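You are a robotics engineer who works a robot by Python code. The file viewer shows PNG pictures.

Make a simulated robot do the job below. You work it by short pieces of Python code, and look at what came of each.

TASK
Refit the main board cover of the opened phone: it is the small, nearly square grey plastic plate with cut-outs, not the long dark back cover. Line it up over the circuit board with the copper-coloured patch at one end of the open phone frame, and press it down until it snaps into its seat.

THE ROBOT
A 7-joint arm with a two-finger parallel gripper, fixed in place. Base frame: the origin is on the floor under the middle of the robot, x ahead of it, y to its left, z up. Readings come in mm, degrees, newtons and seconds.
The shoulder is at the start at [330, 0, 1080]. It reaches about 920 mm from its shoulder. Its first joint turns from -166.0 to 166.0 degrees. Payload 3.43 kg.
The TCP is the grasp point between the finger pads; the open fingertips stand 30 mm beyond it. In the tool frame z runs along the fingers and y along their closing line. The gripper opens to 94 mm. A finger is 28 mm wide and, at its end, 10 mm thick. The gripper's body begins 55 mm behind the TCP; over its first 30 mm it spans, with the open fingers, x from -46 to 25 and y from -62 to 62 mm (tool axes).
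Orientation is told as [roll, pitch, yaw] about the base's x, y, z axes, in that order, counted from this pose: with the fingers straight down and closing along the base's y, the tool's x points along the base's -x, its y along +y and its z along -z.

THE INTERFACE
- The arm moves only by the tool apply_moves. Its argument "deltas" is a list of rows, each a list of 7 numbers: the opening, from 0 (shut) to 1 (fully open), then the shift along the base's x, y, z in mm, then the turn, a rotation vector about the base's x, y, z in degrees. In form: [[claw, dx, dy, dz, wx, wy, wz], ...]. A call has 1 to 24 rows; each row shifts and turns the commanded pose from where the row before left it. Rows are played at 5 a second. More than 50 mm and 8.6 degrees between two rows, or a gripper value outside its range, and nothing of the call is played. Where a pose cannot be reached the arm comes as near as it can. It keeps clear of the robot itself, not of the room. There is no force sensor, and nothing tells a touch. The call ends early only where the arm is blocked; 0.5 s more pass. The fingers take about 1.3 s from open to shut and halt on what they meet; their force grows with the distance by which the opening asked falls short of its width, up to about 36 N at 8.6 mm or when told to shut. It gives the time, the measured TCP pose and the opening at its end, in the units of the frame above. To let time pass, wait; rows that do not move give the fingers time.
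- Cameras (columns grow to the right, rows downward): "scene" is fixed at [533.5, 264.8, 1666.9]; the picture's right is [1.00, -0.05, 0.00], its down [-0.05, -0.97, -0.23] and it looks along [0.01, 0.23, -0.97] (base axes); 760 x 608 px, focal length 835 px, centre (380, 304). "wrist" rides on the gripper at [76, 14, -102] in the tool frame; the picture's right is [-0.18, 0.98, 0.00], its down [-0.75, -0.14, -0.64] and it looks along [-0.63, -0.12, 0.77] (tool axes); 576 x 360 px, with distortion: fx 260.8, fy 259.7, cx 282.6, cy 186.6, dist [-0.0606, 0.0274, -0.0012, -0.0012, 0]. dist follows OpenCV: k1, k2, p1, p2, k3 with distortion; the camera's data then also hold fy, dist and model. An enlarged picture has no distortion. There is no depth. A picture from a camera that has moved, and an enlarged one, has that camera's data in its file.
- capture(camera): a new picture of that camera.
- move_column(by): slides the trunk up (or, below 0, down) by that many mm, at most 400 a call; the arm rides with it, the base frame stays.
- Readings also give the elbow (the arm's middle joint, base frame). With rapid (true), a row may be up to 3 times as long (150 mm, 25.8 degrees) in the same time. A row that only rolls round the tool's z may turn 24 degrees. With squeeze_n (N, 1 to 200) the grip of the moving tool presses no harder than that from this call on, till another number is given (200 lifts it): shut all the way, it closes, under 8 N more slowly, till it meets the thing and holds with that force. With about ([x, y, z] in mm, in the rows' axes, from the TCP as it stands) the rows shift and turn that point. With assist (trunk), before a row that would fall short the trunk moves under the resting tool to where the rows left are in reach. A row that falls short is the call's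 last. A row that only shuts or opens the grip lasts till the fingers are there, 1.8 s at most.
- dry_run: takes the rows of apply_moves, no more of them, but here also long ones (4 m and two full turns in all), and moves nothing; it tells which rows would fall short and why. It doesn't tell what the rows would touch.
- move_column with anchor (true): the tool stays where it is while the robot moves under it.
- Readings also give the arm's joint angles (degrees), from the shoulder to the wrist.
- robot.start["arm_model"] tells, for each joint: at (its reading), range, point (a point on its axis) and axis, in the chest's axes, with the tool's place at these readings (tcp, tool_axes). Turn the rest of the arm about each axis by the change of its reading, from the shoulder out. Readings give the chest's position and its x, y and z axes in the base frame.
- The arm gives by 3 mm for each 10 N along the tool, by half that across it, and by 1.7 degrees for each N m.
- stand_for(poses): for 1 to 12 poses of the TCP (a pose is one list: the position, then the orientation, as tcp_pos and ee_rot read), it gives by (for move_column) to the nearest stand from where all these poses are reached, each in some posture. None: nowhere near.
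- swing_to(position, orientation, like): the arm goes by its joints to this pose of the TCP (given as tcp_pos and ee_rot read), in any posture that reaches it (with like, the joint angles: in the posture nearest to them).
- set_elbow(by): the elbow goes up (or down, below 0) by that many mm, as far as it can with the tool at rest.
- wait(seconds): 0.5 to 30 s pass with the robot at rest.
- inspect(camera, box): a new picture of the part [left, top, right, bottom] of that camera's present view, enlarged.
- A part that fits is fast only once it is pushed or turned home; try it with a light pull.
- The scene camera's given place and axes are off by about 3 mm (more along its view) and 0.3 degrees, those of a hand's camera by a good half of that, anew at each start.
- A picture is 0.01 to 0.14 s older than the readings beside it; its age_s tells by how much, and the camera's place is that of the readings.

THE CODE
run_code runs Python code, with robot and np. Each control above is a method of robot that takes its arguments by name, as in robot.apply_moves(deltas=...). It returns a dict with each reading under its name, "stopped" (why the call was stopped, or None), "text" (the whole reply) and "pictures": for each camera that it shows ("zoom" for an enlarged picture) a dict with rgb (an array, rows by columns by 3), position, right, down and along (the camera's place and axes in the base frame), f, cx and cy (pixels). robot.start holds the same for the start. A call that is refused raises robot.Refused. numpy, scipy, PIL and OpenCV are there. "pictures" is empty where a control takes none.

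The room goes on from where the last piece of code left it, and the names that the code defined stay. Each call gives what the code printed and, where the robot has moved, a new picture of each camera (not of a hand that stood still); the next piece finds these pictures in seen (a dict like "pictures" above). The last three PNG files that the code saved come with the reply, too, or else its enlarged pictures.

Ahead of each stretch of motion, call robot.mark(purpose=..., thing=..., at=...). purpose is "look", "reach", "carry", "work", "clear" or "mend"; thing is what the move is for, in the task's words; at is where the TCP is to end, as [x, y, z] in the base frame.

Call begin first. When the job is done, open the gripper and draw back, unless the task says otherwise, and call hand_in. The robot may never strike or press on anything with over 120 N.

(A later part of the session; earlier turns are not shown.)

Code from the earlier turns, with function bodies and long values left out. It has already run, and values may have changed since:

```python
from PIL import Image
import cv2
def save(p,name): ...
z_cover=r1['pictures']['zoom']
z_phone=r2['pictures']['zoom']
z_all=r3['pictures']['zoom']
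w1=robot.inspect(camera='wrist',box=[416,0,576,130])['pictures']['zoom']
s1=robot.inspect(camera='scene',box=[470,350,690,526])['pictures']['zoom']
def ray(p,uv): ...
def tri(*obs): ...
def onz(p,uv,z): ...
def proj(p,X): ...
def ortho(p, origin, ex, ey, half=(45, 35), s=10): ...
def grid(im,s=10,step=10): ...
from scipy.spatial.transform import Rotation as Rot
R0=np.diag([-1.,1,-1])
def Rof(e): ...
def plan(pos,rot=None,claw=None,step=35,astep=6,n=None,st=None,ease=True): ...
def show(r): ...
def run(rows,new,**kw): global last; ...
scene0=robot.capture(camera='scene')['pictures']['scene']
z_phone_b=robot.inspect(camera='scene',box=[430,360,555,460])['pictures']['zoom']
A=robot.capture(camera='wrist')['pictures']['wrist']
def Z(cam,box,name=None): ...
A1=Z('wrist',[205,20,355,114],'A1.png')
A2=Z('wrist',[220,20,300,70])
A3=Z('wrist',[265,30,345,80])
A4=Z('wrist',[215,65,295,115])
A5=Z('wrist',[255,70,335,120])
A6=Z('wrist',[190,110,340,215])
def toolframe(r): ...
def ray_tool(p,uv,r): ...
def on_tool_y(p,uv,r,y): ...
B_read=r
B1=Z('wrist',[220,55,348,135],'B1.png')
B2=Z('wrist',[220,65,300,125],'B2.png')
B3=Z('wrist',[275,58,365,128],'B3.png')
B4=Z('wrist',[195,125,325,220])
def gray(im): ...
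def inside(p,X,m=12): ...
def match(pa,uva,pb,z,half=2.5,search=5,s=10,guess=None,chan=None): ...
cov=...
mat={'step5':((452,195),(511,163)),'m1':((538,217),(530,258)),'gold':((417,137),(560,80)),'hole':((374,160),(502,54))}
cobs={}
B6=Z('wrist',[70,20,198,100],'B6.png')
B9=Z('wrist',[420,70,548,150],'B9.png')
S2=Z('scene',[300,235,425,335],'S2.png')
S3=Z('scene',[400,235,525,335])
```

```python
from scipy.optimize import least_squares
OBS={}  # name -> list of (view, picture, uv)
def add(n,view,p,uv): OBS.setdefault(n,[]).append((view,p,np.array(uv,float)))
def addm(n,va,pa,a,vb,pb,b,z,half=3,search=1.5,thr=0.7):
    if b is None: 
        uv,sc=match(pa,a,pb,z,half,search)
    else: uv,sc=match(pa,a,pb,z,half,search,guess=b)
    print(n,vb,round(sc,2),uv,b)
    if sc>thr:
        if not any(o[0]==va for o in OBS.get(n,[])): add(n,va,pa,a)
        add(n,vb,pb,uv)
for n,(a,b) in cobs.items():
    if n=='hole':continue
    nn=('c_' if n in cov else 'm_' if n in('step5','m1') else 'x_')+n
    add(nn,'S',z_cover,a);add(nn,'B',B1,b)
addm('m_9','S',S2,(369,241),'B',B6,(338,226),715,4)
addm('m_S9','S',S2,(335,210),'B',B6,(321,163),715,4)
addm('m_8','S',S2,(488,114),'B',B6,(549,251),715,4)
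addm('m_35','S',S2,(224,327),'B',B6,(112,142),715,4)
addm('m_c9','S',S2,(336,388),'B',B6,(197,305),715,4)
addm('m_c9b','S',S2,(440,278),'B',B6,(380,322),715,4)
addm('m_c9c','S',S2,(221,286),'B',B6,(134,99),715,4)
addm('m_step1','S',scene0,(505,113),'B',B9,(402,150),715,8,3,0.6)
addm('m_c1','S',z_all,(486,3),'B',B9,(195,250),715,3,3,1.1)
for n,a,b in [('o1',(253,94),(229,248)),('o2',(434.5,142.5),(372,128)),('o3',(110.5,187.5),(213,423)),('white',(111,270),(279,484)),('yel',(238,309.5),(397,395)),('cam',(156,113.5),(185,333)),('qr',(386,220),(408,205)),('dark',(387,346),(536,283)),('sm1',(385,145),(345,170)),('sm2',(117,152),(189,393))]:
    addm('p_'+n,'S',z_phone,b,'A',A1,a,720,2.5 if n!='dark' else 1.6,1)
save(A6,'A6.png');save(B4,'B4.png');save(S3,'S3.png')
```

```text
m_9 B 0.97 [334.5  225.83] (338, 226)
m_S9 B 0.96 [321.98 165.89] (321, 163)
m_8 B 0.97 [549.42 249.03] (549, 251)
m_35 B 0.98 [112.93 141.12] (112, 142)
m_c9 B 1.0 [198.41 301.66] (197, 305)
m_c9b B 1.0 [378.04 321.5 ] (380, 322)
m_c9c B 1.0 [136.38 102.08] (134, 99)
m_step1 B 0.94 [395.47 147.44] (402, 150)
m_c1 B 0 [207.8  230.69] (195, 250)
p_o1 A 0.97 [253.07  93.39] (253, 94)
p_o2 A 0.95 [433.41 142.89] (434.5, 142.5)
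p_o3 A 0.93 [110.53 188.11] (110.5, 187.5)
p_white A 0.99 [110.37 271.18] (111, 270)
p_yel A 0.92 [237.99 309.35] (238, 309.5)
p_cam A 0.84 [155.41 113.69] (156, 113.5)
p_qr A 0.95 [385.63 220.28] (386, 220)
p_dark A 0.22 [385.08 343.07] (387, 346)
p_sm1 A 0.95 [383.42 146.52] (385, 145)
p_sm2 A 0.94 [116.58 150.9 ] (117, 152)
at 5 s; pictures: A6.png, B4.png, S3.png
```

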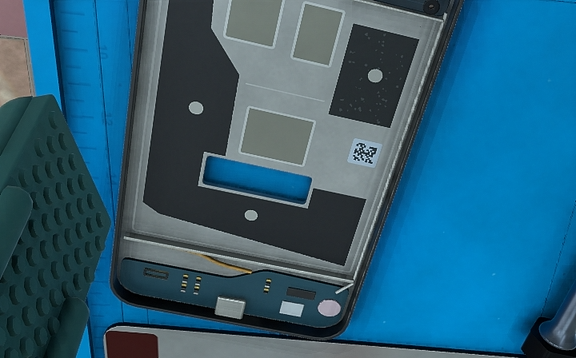

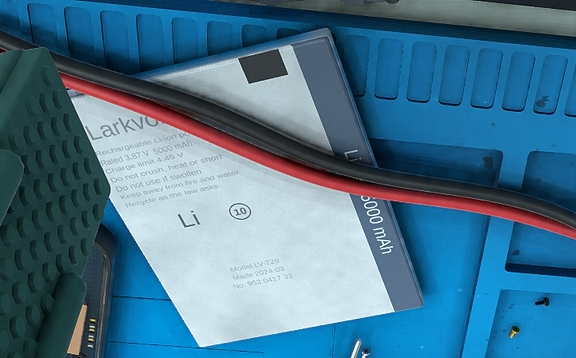

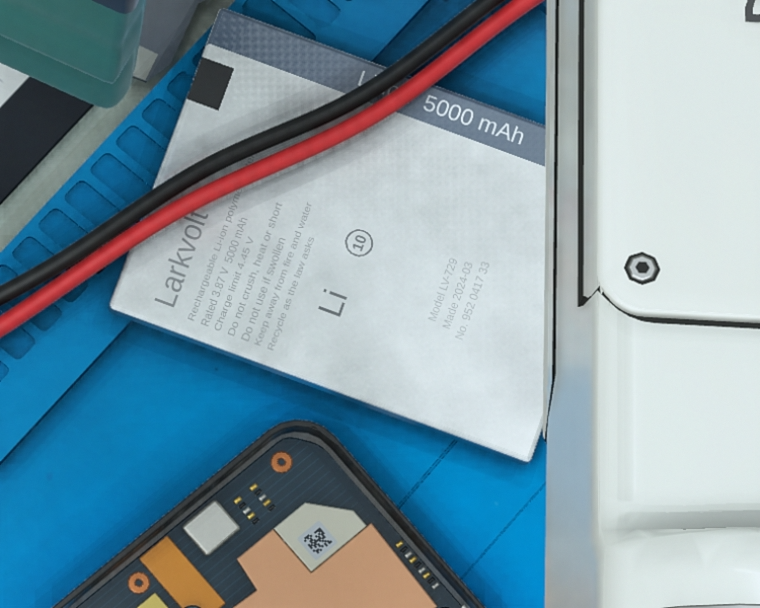

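```python
addm('b_10','S',S3,(359,243),'B',B4,(240,211),724,4)
addm('b_Li','S',S3,(333,303),'B',B4,(189,219),724,4)
addm('b_mAh','S',S3,(500,130),'B',B4,(385,240),724,4)
addm('b_sq','S',S3,(215,86),'B',B4,(265,66),724,6,1.5)
addm('b_10','S',S3,(359,243),'A',A,(384,41),722,5,3,0.6)
addm('b_Li','S',S3,(333,303),'A',A,(366,45),722,5,3,0.6)
addm('b_Rec','S',S3,(272,335),'A',A1,(540,62),722,3,1.5,0.6)
addm('b_Rec','S',S3,(272,335),'B',B4,(142,203),724,3,1.5,0.6)
addm('q_d1','S',z_phone_b,(205,208),'A',A6,(195.5,107.5),716,3)
addm('q_d2','S',z_phone_b,(401,268),'A',A6,(251,215),716,3)
addm('q_qr','S',z_phone_b,(404,57),'A',A6,(364,153),716,4)
addm('q_d3','S',z_phone,(581,400),'A',A6,(375,75.5),716,3)
addm('r_pink','S',z_phone_b,(629,283),'A',A6,(330,308),718,4)
addm('r_sq2','S',z_phone_b,(595,336),'A',A6,(292,309),718,4)
addm('r_pink','S',z_phone_b,(629,283),'W',w1,(404,100.5),725,4,1.5,0.6)
addm('r_sq2','S',z_phone_b,(595,336),'W',w1,(389,88),725,4,1.5,0.6)
addm('w_st','S',s1,(505.5,218),'W',w1,(317,275),725,7,1.5,0.6)
addm('w_tw','S',s1,(517.5,536),'W',w1,(147,293),725,5,1.5,0.6)
def corr(p,dr,dt):
    q=dict(p);R=Rot.from_rotvec(dr,degrees=True).as_matrix()
    for k in('right','down','along'): q[k]=R@p[k]
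    q['position']=p['position']+dt;return q
def camR(p): return np.array([p['right'],p['down'],p['along']]).T
def fixed(view,p,par):
    if view=='S': return corr(p,par['S'][:3],par['S'][3:])
    C=camR(p);e=par.get(view,np.zeros(6))
    return corr(p,C@par['M'][:3]+e[:3],C@par['M'][3:]+e[3:])
def pj(p,X):
    d=X-p['position'];z=d@p['along'];x=d@p['right']/z;y=d@p['down']/z
    if 'dist' in p:
        k1,k2,p1,p2,k3=p['dist'];r2=x*x+y*y;g=1+k1*r2+k2*r2*r2
        x,y=x*g+2*p1*x*y+p2*(r2+2*x*x),y*g+p1*(r2+2*y*y)+2*p2*x*y
        return np.array([p['cx']+p['f']*x,p['cy']+p['fy']*y])
    return np.array([p['cx']+p['f']*x,p['cy']+p['f']*y])
def BA(flat,verbose=True):
    names=[n for n in OBS if len(OBS[n])>1]
    views=sorted({o[0] for n in names for o in OBS[n]}-{'S'});keys=['S','M']+views
    X0=np.array([tri(*[(o[1],o[2]) for o in OBS[n]])[0] for n in names])
    def unpack(x): return {k:x[6*i:6*i+6] for i,k in enumerate(keys)},x[6*len(keys):].reshape(-1,3)
    def f(x):
        par,X=unpack(x);res=[par['S']/np.array([.25]*3+[3]*3),par['M']/np.array([.17]*3+[1.5]*3)]
        res+=[par[v]/np.array([.08]*3+[.4]*3) for v in views];cache={}
        for n,P in zip(names,X):
            for v,p,uv in OBS[n]:
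                if id(p) not in cache: cache[id(p)]=fixed(v,p,par)
                res.append((pj(cache[id(p)],P)-uv)/0.6)
        for g in flat:
            zz=np.array([P[2] for n,P in zip(names,X) if g(n)]);res.append((zz-zz.mean())/0.1)
        return np.concatenate(res)
    s=least_squares(f,np.r_[np.zeros(6*len(keys)),X0.ravel()],loss='soft_l1',f_scale=2.0,x_scale='jac')
    par,X=unpack(s.x);P=dict(zip(names,X))
    cv=np.sqrt(np.diag(np.linalg.inv(s.jac.T@s.jac)));sp,sX=unpack(cv)
    if verbose:
        for k in keys: print(k,par[k],sp[k])
        for i,n in enumerate(names): print(n,P[n],sX[i],[(v,round(float(np.linalg.norm(pj(fixed(v,p,par),P[n])-uv)),1)) for v,p,uv in OBS[n]])
    return par,P
flat=[lambda n:n.startswith('m_'),lambda n:n in('p_o1','p_o2','p_o3','p_white','p_yel'),lambda n:n in('q_d1','q_d2','q_d3')]
par,P=BA(flat)
```

```text
b_10 B 0.95 [239.65 211.44] (240, 211)
b_Li B 0.97 [188.72 219.56] (189, 219)
b_mAh B 0.91 [382.29 239.86] (385, 240)
b_sq B 0.94 [264.08  71.1 ] (265, 66)
b_10 A 0.71 [383.6   39.41] (384, 41)
b_Li A 0.83 [364.76  43.42] (366, 45)
b_Rec A 0 [546.17  54.95] (540, 62)
b_Rec B 0.94 [135.33 201.34] (142, 203)
q_d1 A 0.99 [195.33 107.71] (195.5, 107.5)
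q_d2 A 0.98 [250.61 215.24] (251, 215)
q_qr A 0.92 [364.69 152.73] (364, 153)
q_d3 A 0.99 [374.91  76.04] (375, 75.5)
r_pink A 0.93 [328.32 308.09] (330, 308)
r_sq2 A 0.97 [290.91 308.81] (292, 309)
r_pink W 0.97 [403.2   99.97] (404, 100.5)
r_sq2 W 0.99 [388.9  88.3] (389, 88)
w_st W 0.99 [316.68 275.19] (317, 275)
w_tw W 0.97 [145.66 292.66] (147, 293)
S [ 0.12  0.13  0.28 -0.98  0.07  0.63] [0.12 0.14 0.11 2.37 2.15 2.01]
M [-0.03 -0.08  0.11 -0.67  0.56  0.67] [0.13 0.1  0.09 1.34 1.44 1.36]
A [ 0.02  0.08 -0.06 -0.7   0.04  0.1 ] [0.07 0.08 0.07 0.43 0.34 0.37]
B [-0.02 -0.01  0.06  0.45 -0.08 -0.24] [0.07 0.07 0.07 0.43 0.36 0.39]
W [ 0.03 -0.06 -0.02  0.15  0.04  0.12] [0.07 0.08 0.08 0.4  0.39 0.39]
c_s1 [596.87 624.58 734.24] [1.44 1.4  1.64] [('S', 0.0), ('B', 0.0)]
c_s2 [588.45 616.21 734.02] [1.44 1.4  1.64] [('S', 0.1), ('B', 0.1)]
c_s3 [626.67 610.13 728.74] [1.43 1.38 1.65] [('S', 0.1), ('B', 0.1)]
c_s4 [576.15 594.03 732.43] [1.44 1.39 1.64] [('S', 0.0), ('B', 0.0)]
c_s5 [586.97 591.5  730.86] [1.44 1.39 1.64] [('S', 0.1), ('B', 0.1)]
c_s6 [614.61 581.48 726.42] [1.43 1.37 1.65] [('S', 0.1), ('B', 0.1)]
c_s7 [566.96 572.38 730.56] [1.45 1.39 1.63] [('S', 0.0), ('B', 0.0)]
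c_s8 [586.56 560.02 726.67] [1.44 1.38 1.64] [('S', 0.0), ('B', 0.0)]
c_white [584.31 571.82 728.44] [1.44 1.38 1.64] [('S', 0.1), ('B', 0.1)]
c_qr [604.11 610.63 731.43] [1.43 1.39 1.64] [('S', 0.0), ('B', 0.0)]
c_d1 [588.96 606.41 732.57] [1.44 1.39 1.64] [('S', 0.1), ('B', 0.1)]
c_d2 [602.71 599.79 730.1 ] [1.43 1.38 1.64] [('S', 0.0), ('B', 0.0)]
c_d3 [614.04 612.23 730.49] [1.43 1.38 1.65] [('S', 0.0), ('B', 0.0)]
c_tab [595.3  559.76 725.53] [1.43 1.38 1.64] [('S', 0.1), ('B', 0.1)]
c_flake [588.52 597.83 731.49] [1.44 1.39 1.64] [('S', 0.1), ('B', 0.1)]
m_step5 [616.02 624.23 724.38] [1.44 1.39 1.62] [('S', 0.1), ('B', 0.1)]
m_m1 [633.31 618.59 724.38] [1.43 1.38 1.62] [('S', 0.0), ('B', 0.0)]
x_gold [609.53 636.77 725.54] [1.44 1.4  1.66] [('S', 0.1), ('B', 0.1)]
m_9 [519.97 527.61 724.38] [1.48 1.42 1.62] [('S', 0.1), ('B', 0.1)]
m_S9 [513.72 534.08 724.4 ] [1.49 1.43 1.62] [('S', 0.2), ('B', 0.1)]
m_8 [544.05 552.   724.38] [1.46 1.41 1.62] [('S', 0.2), ('B', 0.2)]
m_35 [491.52 511.84 724.37] [1.51 1.44 1.62] [('S', 0.2), ('B', 0.1)]
m_c9 [512.43 498.76 724.38] [1.49 1.43 1.62] [('S', 0.2), ('B', 0.1)]
m_c9b [533.33 519.59 724.37] [1.47 1.41 1.62] [('S', 0.1), ('B', 0.1)]
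m_c9c [491.18 519.99 724.39] [1.51 1.44 1.62] [('S', 0.1), ('B', 0.1)]
m_step1 [706.41 724.74 724.39] [1.49 1.46 1.62] [('S', 0.6), ('B', 0.1)]
p_o1 [588.29 456.31 728.41] [1.43 1.37 1.7 ] [('S', 0.0), ('A', 0.0)]
p_o2 [616.76 478.23 728.4 ] [1.41 1.35 1.7 ] [('S', 0.0), ('A', 0.0)]
p_o3 [583.33 423.06 728.41] [1.44 1.38 1.7 ] [('S', 0.1), ('A', 0.1)]
p_white [594.96 411.01 728.4 ] [1.44 1.38 1.7 ] [('S', 0.1), ('A', 0.1)]
p_yel [618.07 426.76 728.4 ] [1.42 1.36 1.7 ] [('S', 0.1), ('A', 0.1)]
p_cam [579.02 440.   730.76] [1.44 1.37 1.74] [('S', 0.3), ('A', 0.3)]
p_qr [622.46 462.73 729.63] [1.41 1.35 1.75] [('S', 0.0), ('A', 0.0)]
p_sm1 [611.11 470.26 728.73] [1.41 1.35 1.77] [('S', 0.1), ('A', 0.1)]
p_sm2 [579.2  428.96 728.56] [1.44 1.38 1.73] [('S', 0.2), ('A', 0.2)]
b_10 [634.21 519.71 731.67] [1.41 1.35 1.65] [('S', 0.1), ('B', 0.1), ('A', 0.6)]
b_Li [628.45 508.16 731.5 ] [1.41 1.35 1.65] [('S', 0.1), ('B', 0.0), ('A', 0.5)]
b_mAh [662.85 540.94 731.49] [1.4  1.34 1.66] [('S', 0.0), ('B', 0.0)]
b_sq [608.54 551.68 733.76] [1.42 1.36 1.64] [('S', 0.1), ('B', 0.1)]
b_Rec [616.42 502.37 731.74] [1.41 1.36 1.65] [('S', 0.0), ('B', 0.0)]
q_d1 [630.36 381.49 726.9 ] [1.42 1.37 1.69] [('S', 0.0), ('A', 0.1)]
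q_d2 [665.8  368.68 726.89] [1.42 1.37 1.69] [('S', 0.1), ('A', 0.1)]
q_qr [669.49 407.95 726.93] [1.4  1.34 1.72] [('S', 0.0), ('A', 0.0)]
q_d3 [652.64 424.41 726.9 ] [1.4  1.34 1.69] [('S', 0.1), ('A', 0.1)]
r_pink [707.46 363.76 728.18] [1.4  1.36 1.73] [('S', 0.0), ('A', 0.1), ('W', 0.1)]
r_sq2 [700.32 354.33 728.22] [1.4  1.36 1.72] [('S', 0.0), ('A', 0.0), ('W', 0.1)]
w_st [800.36 352.32 725.3 ] [1.41 1.37 1.94] [('S', 0.0), ('W', 0.1)]
w_tw [792.91 251.97 724.68] [1.44 1.43 1.99] [('S', 0.1), ('W', 0.2)]
at 5 s; pictures: none, as the robot has not moved
```

```python
pts=np.array([P['c_'+n] for n in('white','qr','d1','d2','d3','tab','flake')])
c0=pts.mean(0);n_=np.linalg.svd(pts-c0)[2][2];n_*=np.sign(n_[2])
print('normal',n_*100,'tilt',np.degrees(np.arccos(n_[2])),'updir',np.degrees(np.arctan2(-n_[1],-n_[0])))
for n in P:
    if n.startswith('c_'): print(n,round((P[n]-c0)@n_,2),end='; ')
def onplane(p,uv,o,n):
    a,d=ray(p,uv);return a+d*((o-a)@n)/(d@n)
zc=fixed('S',z_cover,par);B1c=fixed('B',B1,par)
oC=onplane(zc,(368,340),c0,n_)
# QR sticker gives a first axis
ang=np.radians(57.5+1.0);exC=np.array([np.cos(ang),np.sin(ang),0]);exC[2]=-(exC@n_)/n_[2];exC/=np.linalg.norm(exC);eyC=np.cross(n_,exC)
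print(oC,exC,eyC)
Image.fromarray(grid(ortho(zc,oC,exC,eyC,(52,35),10))).save('oC_S.png')
im=ortho(B1c,oC,exC,eyC,(52,35),10);im=(255*(im/255.)**0.7).astype(np.uint8)
Image.fromarray(grid(im)).save('oC_B.png')
zp=fixed('S',z_phone,par);A1c=fixed('A',A1,par)
a=onz(zp,(281,514),729.5);b=onz(zp,(558,277),729.5)
exP=(b-a)/np.linalg.norm(b-a);eyP=np.cross([0,0,1],exP);oP=(a+b)/2+eyP*23.5;oP[2]=728.4
print(oP,np.degrees(np.arctan2(exP[1],exP[0])))
im=ortho(A1c,oP,exP,eyP,(52,35),10);im=(255*(im/255.)**0.7).astype(np.uint8)
Image.fromarray(grid(im)).save('oP_A.png')
```

```text
normal [ 11.33 -13.35  98.46] tilt 10.08440805548167 updir 130.3189741840098
c_s1 0.09; c_s2 0.05; c_s3 -0.02; c_s4 0.05; c_s5 0.06; c_s6 0.16; c_s7 0.06; c_s8 0.1; c_white 0.01; c_qr 0.01; c_d1 -0.02; c_d2 -0.01; c_d3 0.0; c_tab -0.0; c_flake 0.01; [596.63 591.89 729.74] [0.52 0.85 0.06] [-0.85  0.51  0.17]
[608.   444.99 728.4 ] 37.723345011637555
at 5 s; pictures: oC_S.png, oC_B.png, oP_A.png
```

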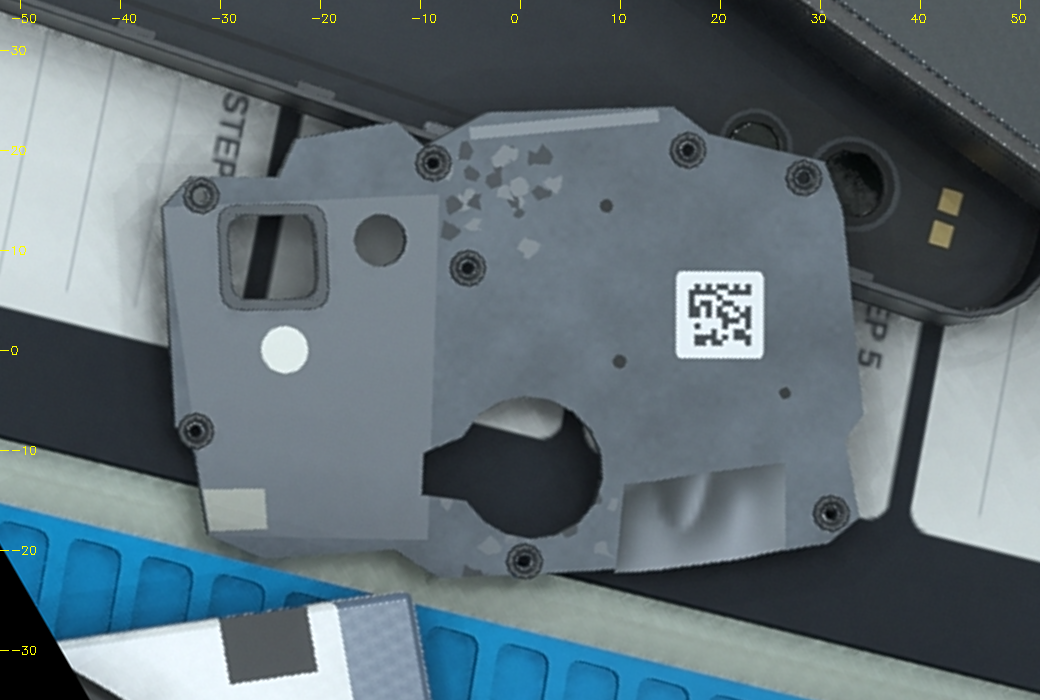

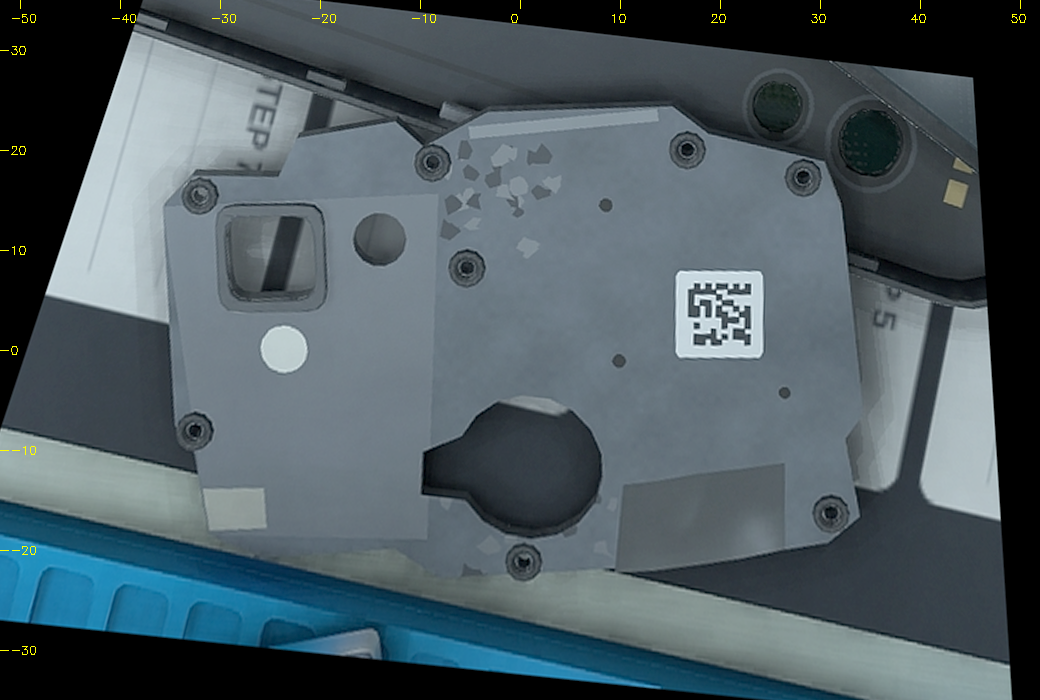

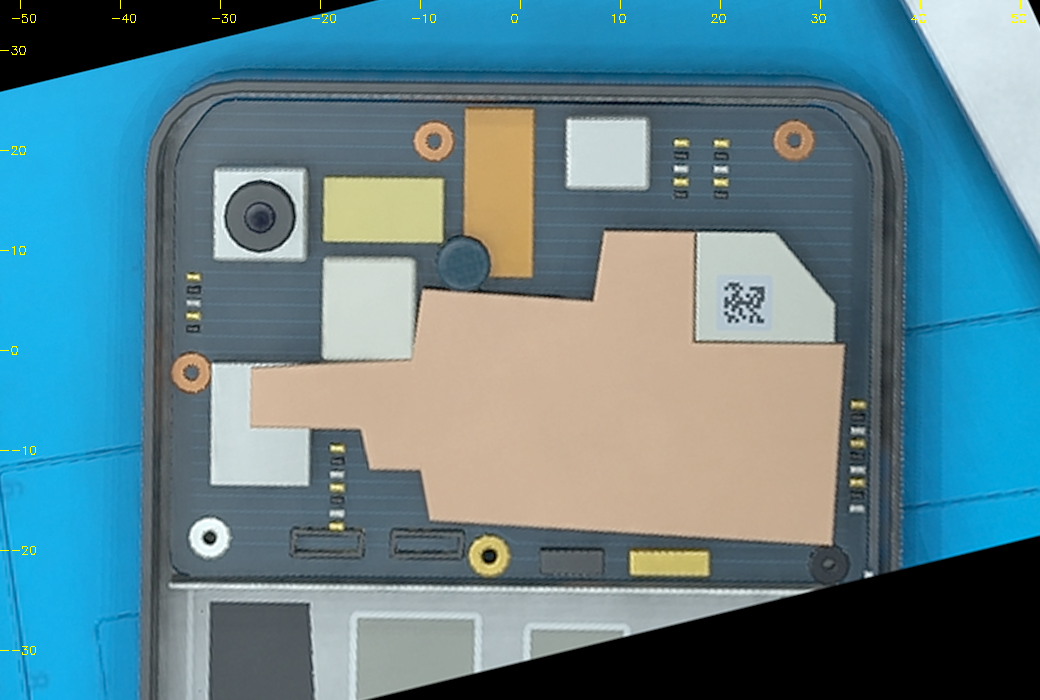

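```python
def gam(im,g=0.6): return (255*(im/255.)**g).astype(np.uint8)
A2c,A3c,A4c,A5c=[fixed('A',p,par) for p in (A2,A3,A4,A5)]
def patch(p,cx,cy,z,half=(8,8),s=25,ex=None,ey=None,o=None):
    ex=exP if ex is None else ex;ey=eyP if ey is None else ey;o=oP if o is None else o
    O=o+ex*cx+ey*cy;O=O.copy();O[2]=z
    im=gam(ortho(p,O,ex,ey,half,s));H,W=im.shape[:2]
    for a in range(int(cx-half[0])+1,int(cx+half[0])+1):
        u=int(W/2+(a-cx)*s);cv2.line(im,(u,0),(u,6),(255,255,0))
        if a%2==0: cv2.putText(im,str(a),(u-10,18),0,0.35,(255,255,0))
    for b in range(int(cy-half[1])+1,int(cy+half[1])+1):
        v=int(H/2-(b-cy)*s);cv2.line(im,(0,v),(6,v),(255,255,0))
        if b%2==0: cv2.putText(im,str(b),(8,v+4),0,0.35,(255,255,0))
    return im
zz=730.5
top=np.hstack([patch(zp,-31,22,zz),patch(zp,32,22,zz),patch(zp,-31,-21,zz),patch(zp,32,-21,zz)])
bot=np.hstack([patch(A2c,-31,22,zz),patch(A3c,32,22,zz),patch(A4c,-31,-21,zz),patch(A5c,32,-21,zz)])
Image.fromarray(np.vstack([top,bot])).save('corners.png')
```

```text
at 5 s; pictures: corners.png
```

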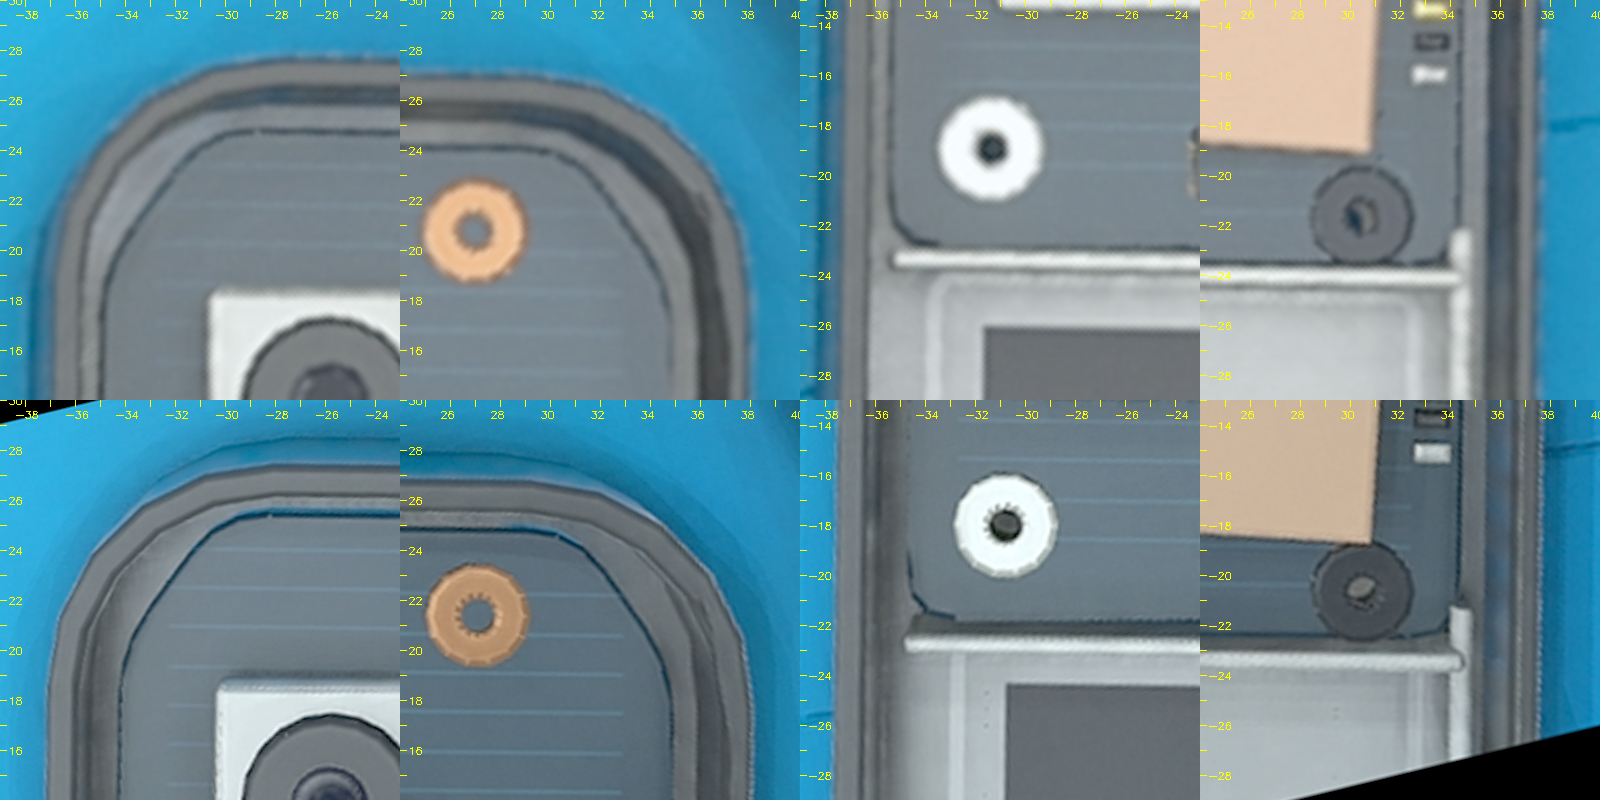

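```python
S4=Z('scene',[380,195,455,255],'S4.png')
Bf1=Z('wrist',[160,130,224,200])
Bf2=Z('wrist',[350,98,414,178])
S4c=fixed('S',S4,par);Bf1c=fixed('B',Bf1,par);Bf2c=fixed('B',Bf2,par)
def drawfing(p,r,w,off=np.zeros(3),k=2):
    t,R=toolframe(r);im=cv2.resize(gam(p['rgb'],0.7),None,fx=k,fy=k,interpolation=cv2.INTER_CUBIC)
    for sgn in(-1,1):
        c=[(14,w/2),(-14,w/2),(-14,w/2+10),(14,w/2+10)]
        q=[(pj(p,t+R@(np.array([x,sgn*y,30])+off))+0.5)*k-0.5 for x,y in c]
        q2=[(pj(p,t+R@(np.array([x,sgn*y,15])+off))+0.5)*k-0.5 for x,y in c]
        for i in range(4):
            cv2.line(im,tuple(int(a) for a in q[i]),tuple(int(a) for a in q[(i+1)%4]),(255,0,0),1)
            cv2.line(im,tuple(int(a) for a in q[i]),tuple(int(a) for a in q2[i]),(255,255,0),1)
    return im
Image.fromarray(drawfing(S4c,B_read,93.6,k=1)).save('S4.png')
Image.fromarray(drawfing(Bf1c,B_read,93.6)).save('Bf1.png')
Image.fromarray(drawfing(Bf2c,B_read,93.6)).save('Bf2.png')
```

```text
at 5 s; pictures: S4.png, Bf1.png, Bf2.png
```

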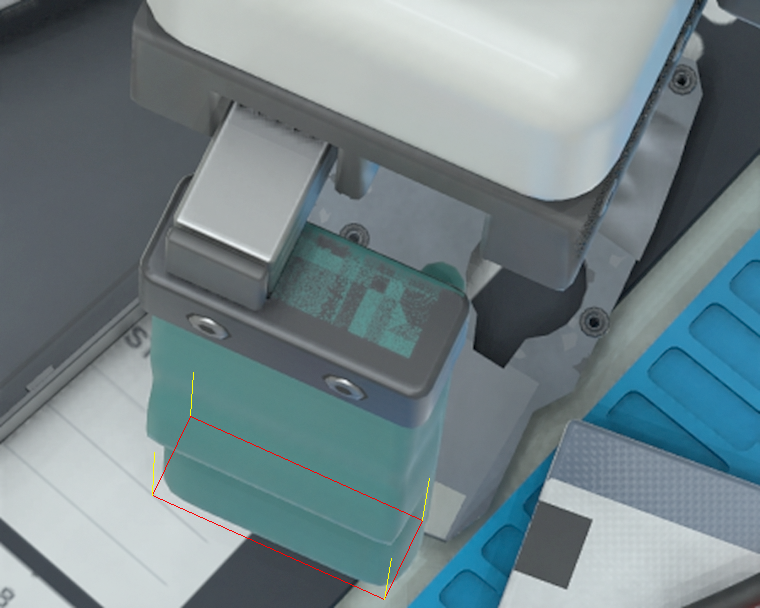

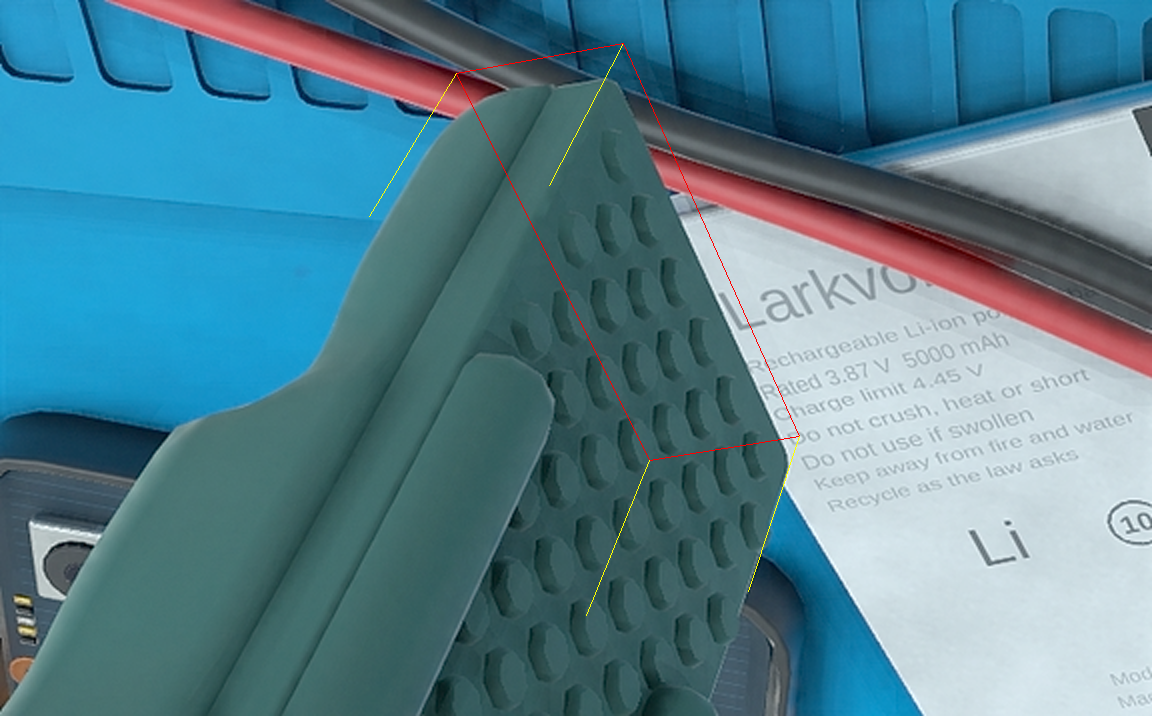

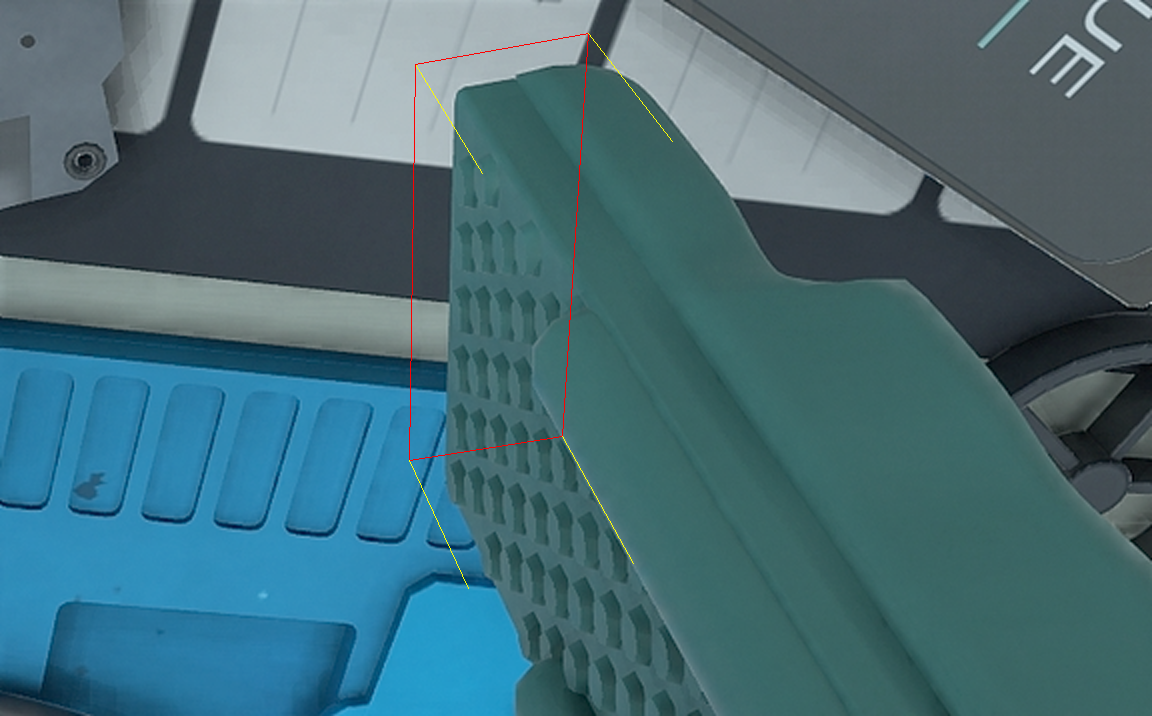

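```python
tB,RB=toolframe(B_read)
fo=[(Bf1c,(606/2,79/2),-1,1),(Bf1c,(789/2,468/2),-1,-1),(Bf2c,(456/2,89/2),1,1),(Bf2c,(446/2,492/2),1,-1)]
for g in (46.8,47.5,48.2):
    def f(x): return np.concatenate([pj(p,tB+RB@np.array([x[0]+sx*x[3],x[1]+sy*g,x[2]]))-np.array(uv) for p,uv,sy,sx in fo])
    s=least_squares(f,[0,0,30,14]);print(g,s.x,s.fun)
B2c=fixed('B',B2,par);B3c=fixed('B',B3,par)
def cpatch(p,cx,cy,dz=0,half=(10,10),s=25):
    O=oC+exC*cx+eyC*cy+n_*dz
    im=gam(ortho(p,O,exC,eyC,half,s));H,W=im.shape[:2]
    for a in range(int(cx-half[0])+1,int(cx+half[0])+1):
        u=int(W/2+(a-cx)*s);cv2.line(im,(u,0),(u,6),(255,255,0))
        if a%2==0: cv2.putText(im,str(a),(u-10,18),0,0.35,(255,255,0))
    for b in range(int(cy-half[1])+1,int(cy+half[1])+1):
        v=int(H/2-(b-cy)*s);cv2.line(im,(0,v),(6,v),(255,255,0))
        if b%2==0: cv2.putText(im,str(b),(8,v+4),0,0.35,(255,255,0))
    return im
top=np.hstack([cpatch(zc,-29,14),cpatch(zc,-12,22),cpatch(zc,38,7)])
bot=np.hstack([cpatch(B2c,-29,14),cpatch(B2c,-12,22),cpatch(B3c,38,7)])
Image.fromarray(np.vstack([top,bot])).save('cedge.png')
for p in (zc,B2c): 
    d=p['position']-oC;print(d@exC,d@eyC,d@n_)
```

```text
46.8 [ 0.99  0.94 24.39 13.72] [ 0.76  0.13 -0.43  2.52 -0.04 -0.47 -0.41 -2.32]
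47.5 [-0.12  0.74 26.28 13.92] [ 0.76  0.13 -0.43  2.52 -0.04 -0.47 -0.41 -2.32]
48.2 [-1.24  0.54 28.17 14.13] [ 0.76  0.13 -0.43  2.52 -0.04 -0.47 -0.41 -2.32]
-259.88060317864733 44.06420233260158 959.7042251792785
18.79573253953888 101.49756646268435 169.49092164594944
at 5 s; pictures: cedge.png
```

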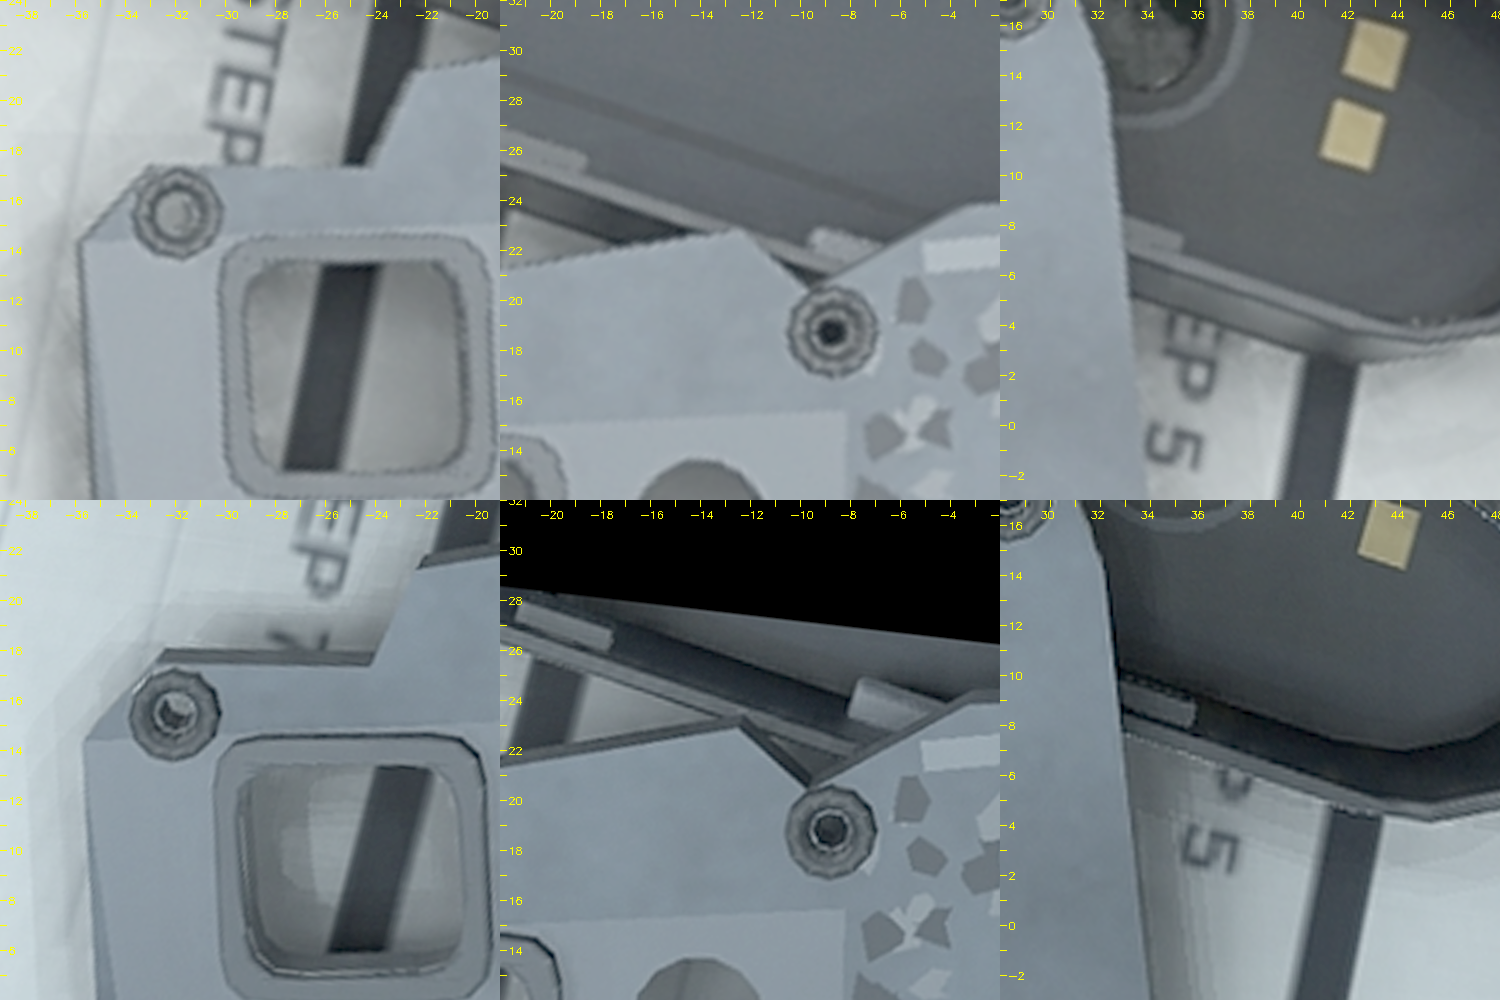

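```python
exH=np.array([np.cos(ang),np.sin(ang),0]);eyH=np.cross([0,0,1],exH)
B12=Z('wrist',[190,70,270,145]);B13=Z('wrist',[305,50,395,130])
B12c=fixed('B',B12,par);B13c=fixed('B',B13,par)
def hp(p,cx,cy,z,half=(20,24),s=14): return patch(p,cx,cy,z,half,s,exH,eyH,oC)
Image.fromarray(np.hstack([hp(zc,-42,-3,724.4),hp(B12c,-42,-3,724.4)])).save('L.png')
Image.fromarray(np.hstack([hp(zc,45,10,731.2),hp(B13c,45,10,731.2)])).save('R.png')
for p in (zc,B12c): 
    d=p['position']-oC;print(d@exH,d@eyH,p['position'][2])
```

```text
-312.3203955350784 -116.20339357423822 1667.5345587878128
8.571299376413899 71.88724275358203 914.5095996076428
at 5 s; pictures: L.png, R.png
```

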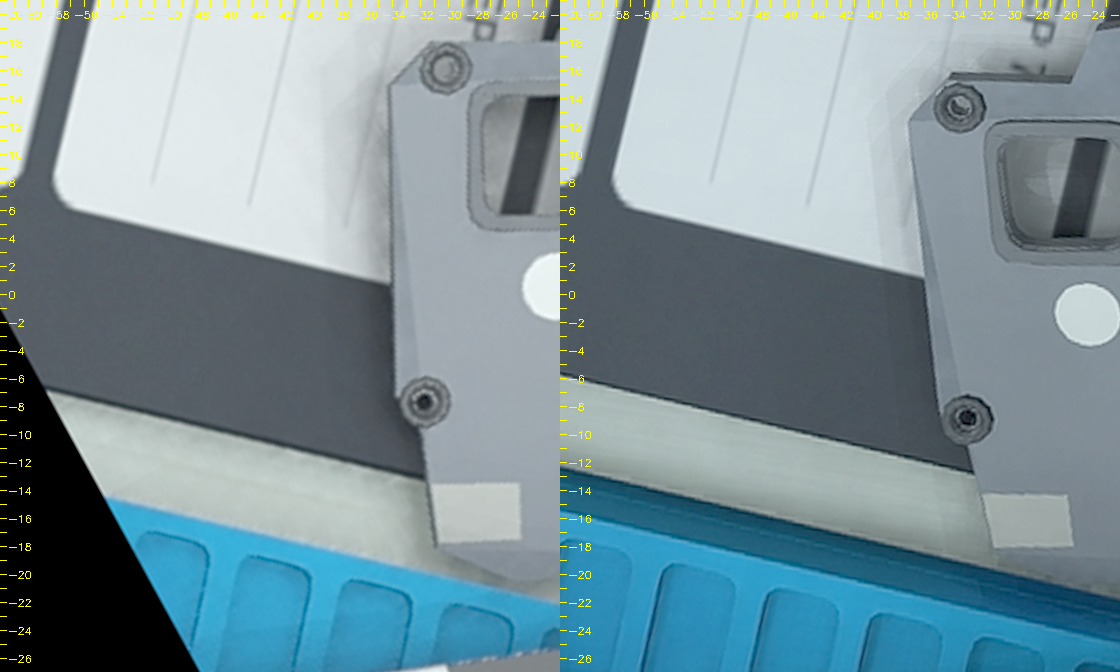

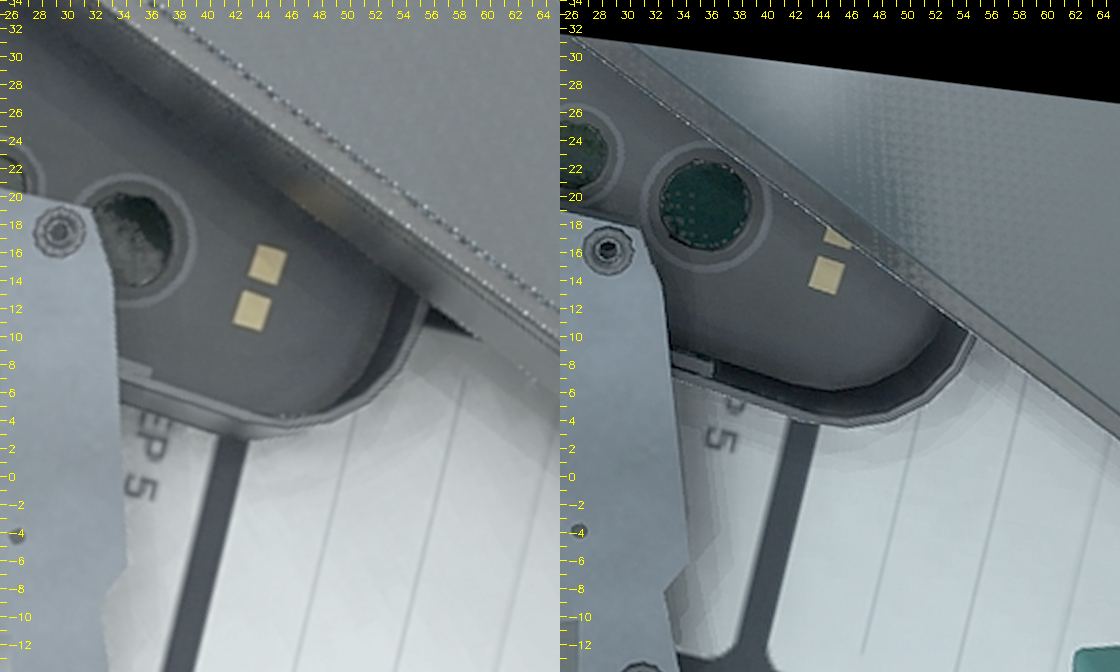

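```python
off=np.array([-0.9,0.6,28.0])
# finger outer profile
for uv in [(580,66),(640,85),(720,185),(778,272),(905,280),(1000,375),(1150,560)]:
    o,d=ray(Bf2c,(uv[0]/2,uv[1]/2));o=RB.T@(o-tB);d=RB.T@d;print(o+d*(12-o[0])/d[0])
def grasp_pose(theta,uc,vc,h,roll=0.0):
    th=np.radians(theta);u=np.cos(th)*exC+np.sin(th)*eyC;v=np.cross(n_,u)
    R=np.array([v,u,-n_]).T
    R=Rot.from_rotvec(v*roll,degrees=True).as_matrix()@R
    tip=oC+u*uc+v*vc+n_*h
    return tip-R@off,Rot.from_matrix(R@R0.T)
pg,rg=grasp_pose(2.5,-0.55,1.3,12,0.2)
pf,_=grasp_pose(2.5,-0.55,1.3,-1.4,0.2)
print(pg,pf,rg.as_euler('xyz',degrees=True))
rows,s_1=plan(pg,rg,claw=77/94,n=7)
for r_ in rows: r_[0]=77/94
print(robot.dry_run(deltas=rows)['text'])
robot.mark(purpose='reach',thing='main board cover',at=[float(x) for x in pf])
r=run(rows,s_1);C_read=r
```

```text
[12.   56.48 30.05]
[12.   58.77 26.23]
[12.   58.82 12.94]
[12.   58.37  3.12]
[12.   63.45  0.42]
[12.   63.94 -9.06]
[ 12.    63.53 -24.06]
[598.74 586.66 769.41] [597.23 588.45 756.22] [  3.44   9.41 -28.43]
every row is in reach
{'t': 6.8, 'tcp_pos': [599.6, 586.8, 769.2], 'ee_rot': [3.4, 9.1, -28.4], 'gripper_width': 77.0, 'stopped': None, 'joint angles': [-33.7, 81.5, -95.9, 49.6, -85.2, 73.4, -69.2], 'elbow': [614.3, 234.5, 1019.3]}
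at 7 s; pictures: scene, wrist
```

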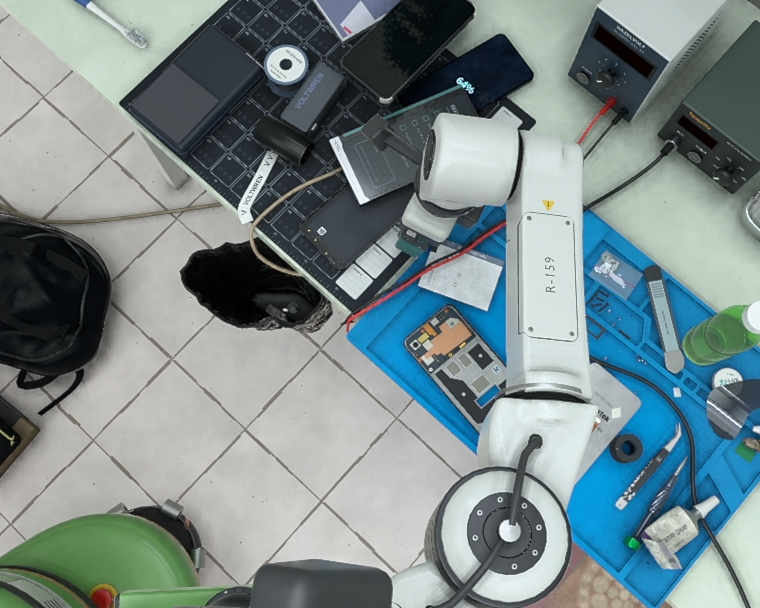

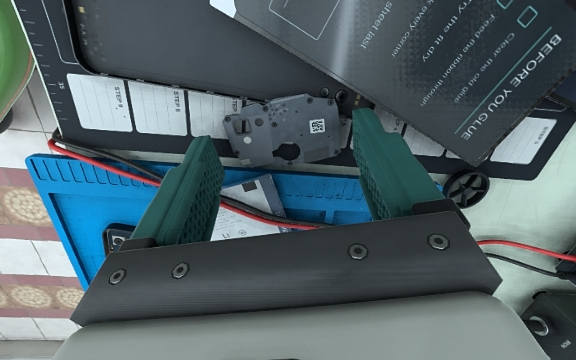

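```python
C0=robot.capture(camera='wrist')['pictures']['wrist']
C1=Z('wrist',[195,80,385,180],'C1.png')
C2=Z('wrist',[215,95,305,170]);C3=Z('wrist',[275,85,365,168])
Cf1=Z('wrist',[176,126,240,196]);Cf2=Z('wrist',[335,100,399,180])
C4=Z('wrist',[40,60,190,160]);C5=Z('wrist',[470,100,570,190])
S5=Z('scene',[380,205,455,265],'S5.png')
def addproj(view,pics,names,half=2.2,search=2.0,thr=0.75,src='S',quiet=False):
    for n in names:
        if n not in P: continue
        so=[o for o in OBS[n] if o[0]==src]
        if not so: continue
        _,ps,uvs=so[0];best=None
        for p in pics:
            pc=fixed(view,p,par)
            if not inside(pc,P[n],25): continue
            psc=fixed(src,ps,par)
            h=4 if n.startswith('m_') or n in('c_white','c_qr','c_tab') else half
            nn=n_ if n.startswith('c_') else np.array([0,0,1.])
            e1=np.cross([0,1,0],nn);e1/=np.linalg.norm(e1);e2=np.cross(nn,e1)
            Xa=onplane(psc,uvs,P[n],nn);s=12
            Ta=cv2.GaussianBlur(gray(ortho(psc,Xa,e1,e2,(h,h),s)),(0,0),1.2);Tb=cv2.GaussianBlur(gray(ortho(pc,Xa,e1,e2,(h+search,h+search),s)),(0,0),1.2)
            c=cv2.matchTemplate(Tb,Ta,cv2.TM_CCOEFF_NORMED);_,mx,_,(i,j)=cv2.minMaxLoc(c)
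            if not(0<i<c.shape[1]-1 and 0<j<c.shape[0]-1): continue
            di=0.5*(c[j,i-1]-c[j,i+1])/(c[j,i-1]-2*c[j,i]+c[j,i+1]);dj=0.5*(c[j-1,i]-c[j+1,i])/(c[j-1,i]-2*c[j,i]+c[j+1,i])
            a0=(Tb.shape[1]-Ta.shape[1])/2
            X=Xa+e1*(i+di-a0)/s-e2*(j+dj-a0)/s
            if mx>thr and (best is None or mx>best[0]): best=(mx,p,pj(pc,X),X-Xa)
        if best:
            add(n,view,best[1],best[2])
            if not quiet: print(n,round(best[0],2),best[3])
addproj('C',[C2,C3,C4,C5],[n for n in P if n[0] in 'cm'],src='B')
par,P=BA(flat,verbose=False)
for k in par: print(k,par[k])
print({n:P[n] for n in('m_9','c_qr','c_white','p_o1')})
Cf1c=fixed('C',Cf1,par);Cf2c=fixed('C',Cf2,par)
Image.fromarray(np.vstack([drawfing(Cf1c,C_read,79.2,np.array([-.9,.6,-2])),drawfing(Cf2c,C_read,79.2,np.array([-.9,.6,-2]))])).save('Cf.png')
```

```text
c_s1 0.98 [-0.42 -0.35  0.  ]
c_s2 0.98 [-0.38 -0.31  0.  ]
c_s3 0.96 [-0.61 -0.29  0.03]
c_s4 0.98 [-0.33 -0.24  0.01]
c_s5 0.98 [-0.36 -0.21  0.01]
c_s6 0.96 [-0.5  -0.17  0.03]
c_s7 0.96 [-0.26 -0.18  0.01]
c_s8 0.96 [-0.37 -0.12  0.03]
c_white 1.0 [-0.36 -0.15  0.02]
c_qr 0.98 [-0.47 -0.28  0.02]
c_d1 0.99 [-0.37 -0.26  0.01]
c_d2 0.99 [-0.43 -0.24  0.02]
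c_d3 0.98 [-0.53 -0.29  0.02]
c_tab 0.97 [-0.4  -0.11  0.03]
c_flake 0.97 [-0.39 -0.22  0.02]
m_step5 0.93 [-0.71 -0.13  0.  ]
m_m1 0.76 [-0.59 -0.54  0.  ]
m_9 1.0 [-0.22 -0.16  0.  ]
m_S9 0.99 [-0.21 -0.16  0.  ]
m_8 0.97 [-0.21 -0.13  0.  ]
m_35 1.0 [-0.21 -0.18  0.  ]
m_c9 1.0 [-0.23 -0.15  0.  ]
m_c9b 1.0 [-0.24 -0.14  0.  ]
m_c9c 1.0 [-0.19 -0.19  0.  ]
m_step1 0.99 [-1.22 -0.97  0.  ]
S [ 0.11  0.15  0.32 -0.94  0.41  0.4 ]
M [-0.05 -0.03  0.11 -0.82  0.1   0.45]
A [ 0.    0.08 -0.07 -0.74 -0.03  0.07]
B [-0.05  0.03  0.05  0.45 -0.09 -0.42]
C [ 0.05 -0.06  0.    0.01  0.09  0.21]
W [ 0.02 -0.06 -0.03  0.17  0.02  0.09]
{'m_9': array([519.55, 527.76, 724.1 ]), 'c_qr': array([603.63, 610.81, 731.14]), 'c_white': array([583.87, 572.  , 728.15]), 'p_o1': array([587.9 , 456.47, 728.3 ])}
at 7 s; pictures: C1.png, S5.png, Cf.png
```

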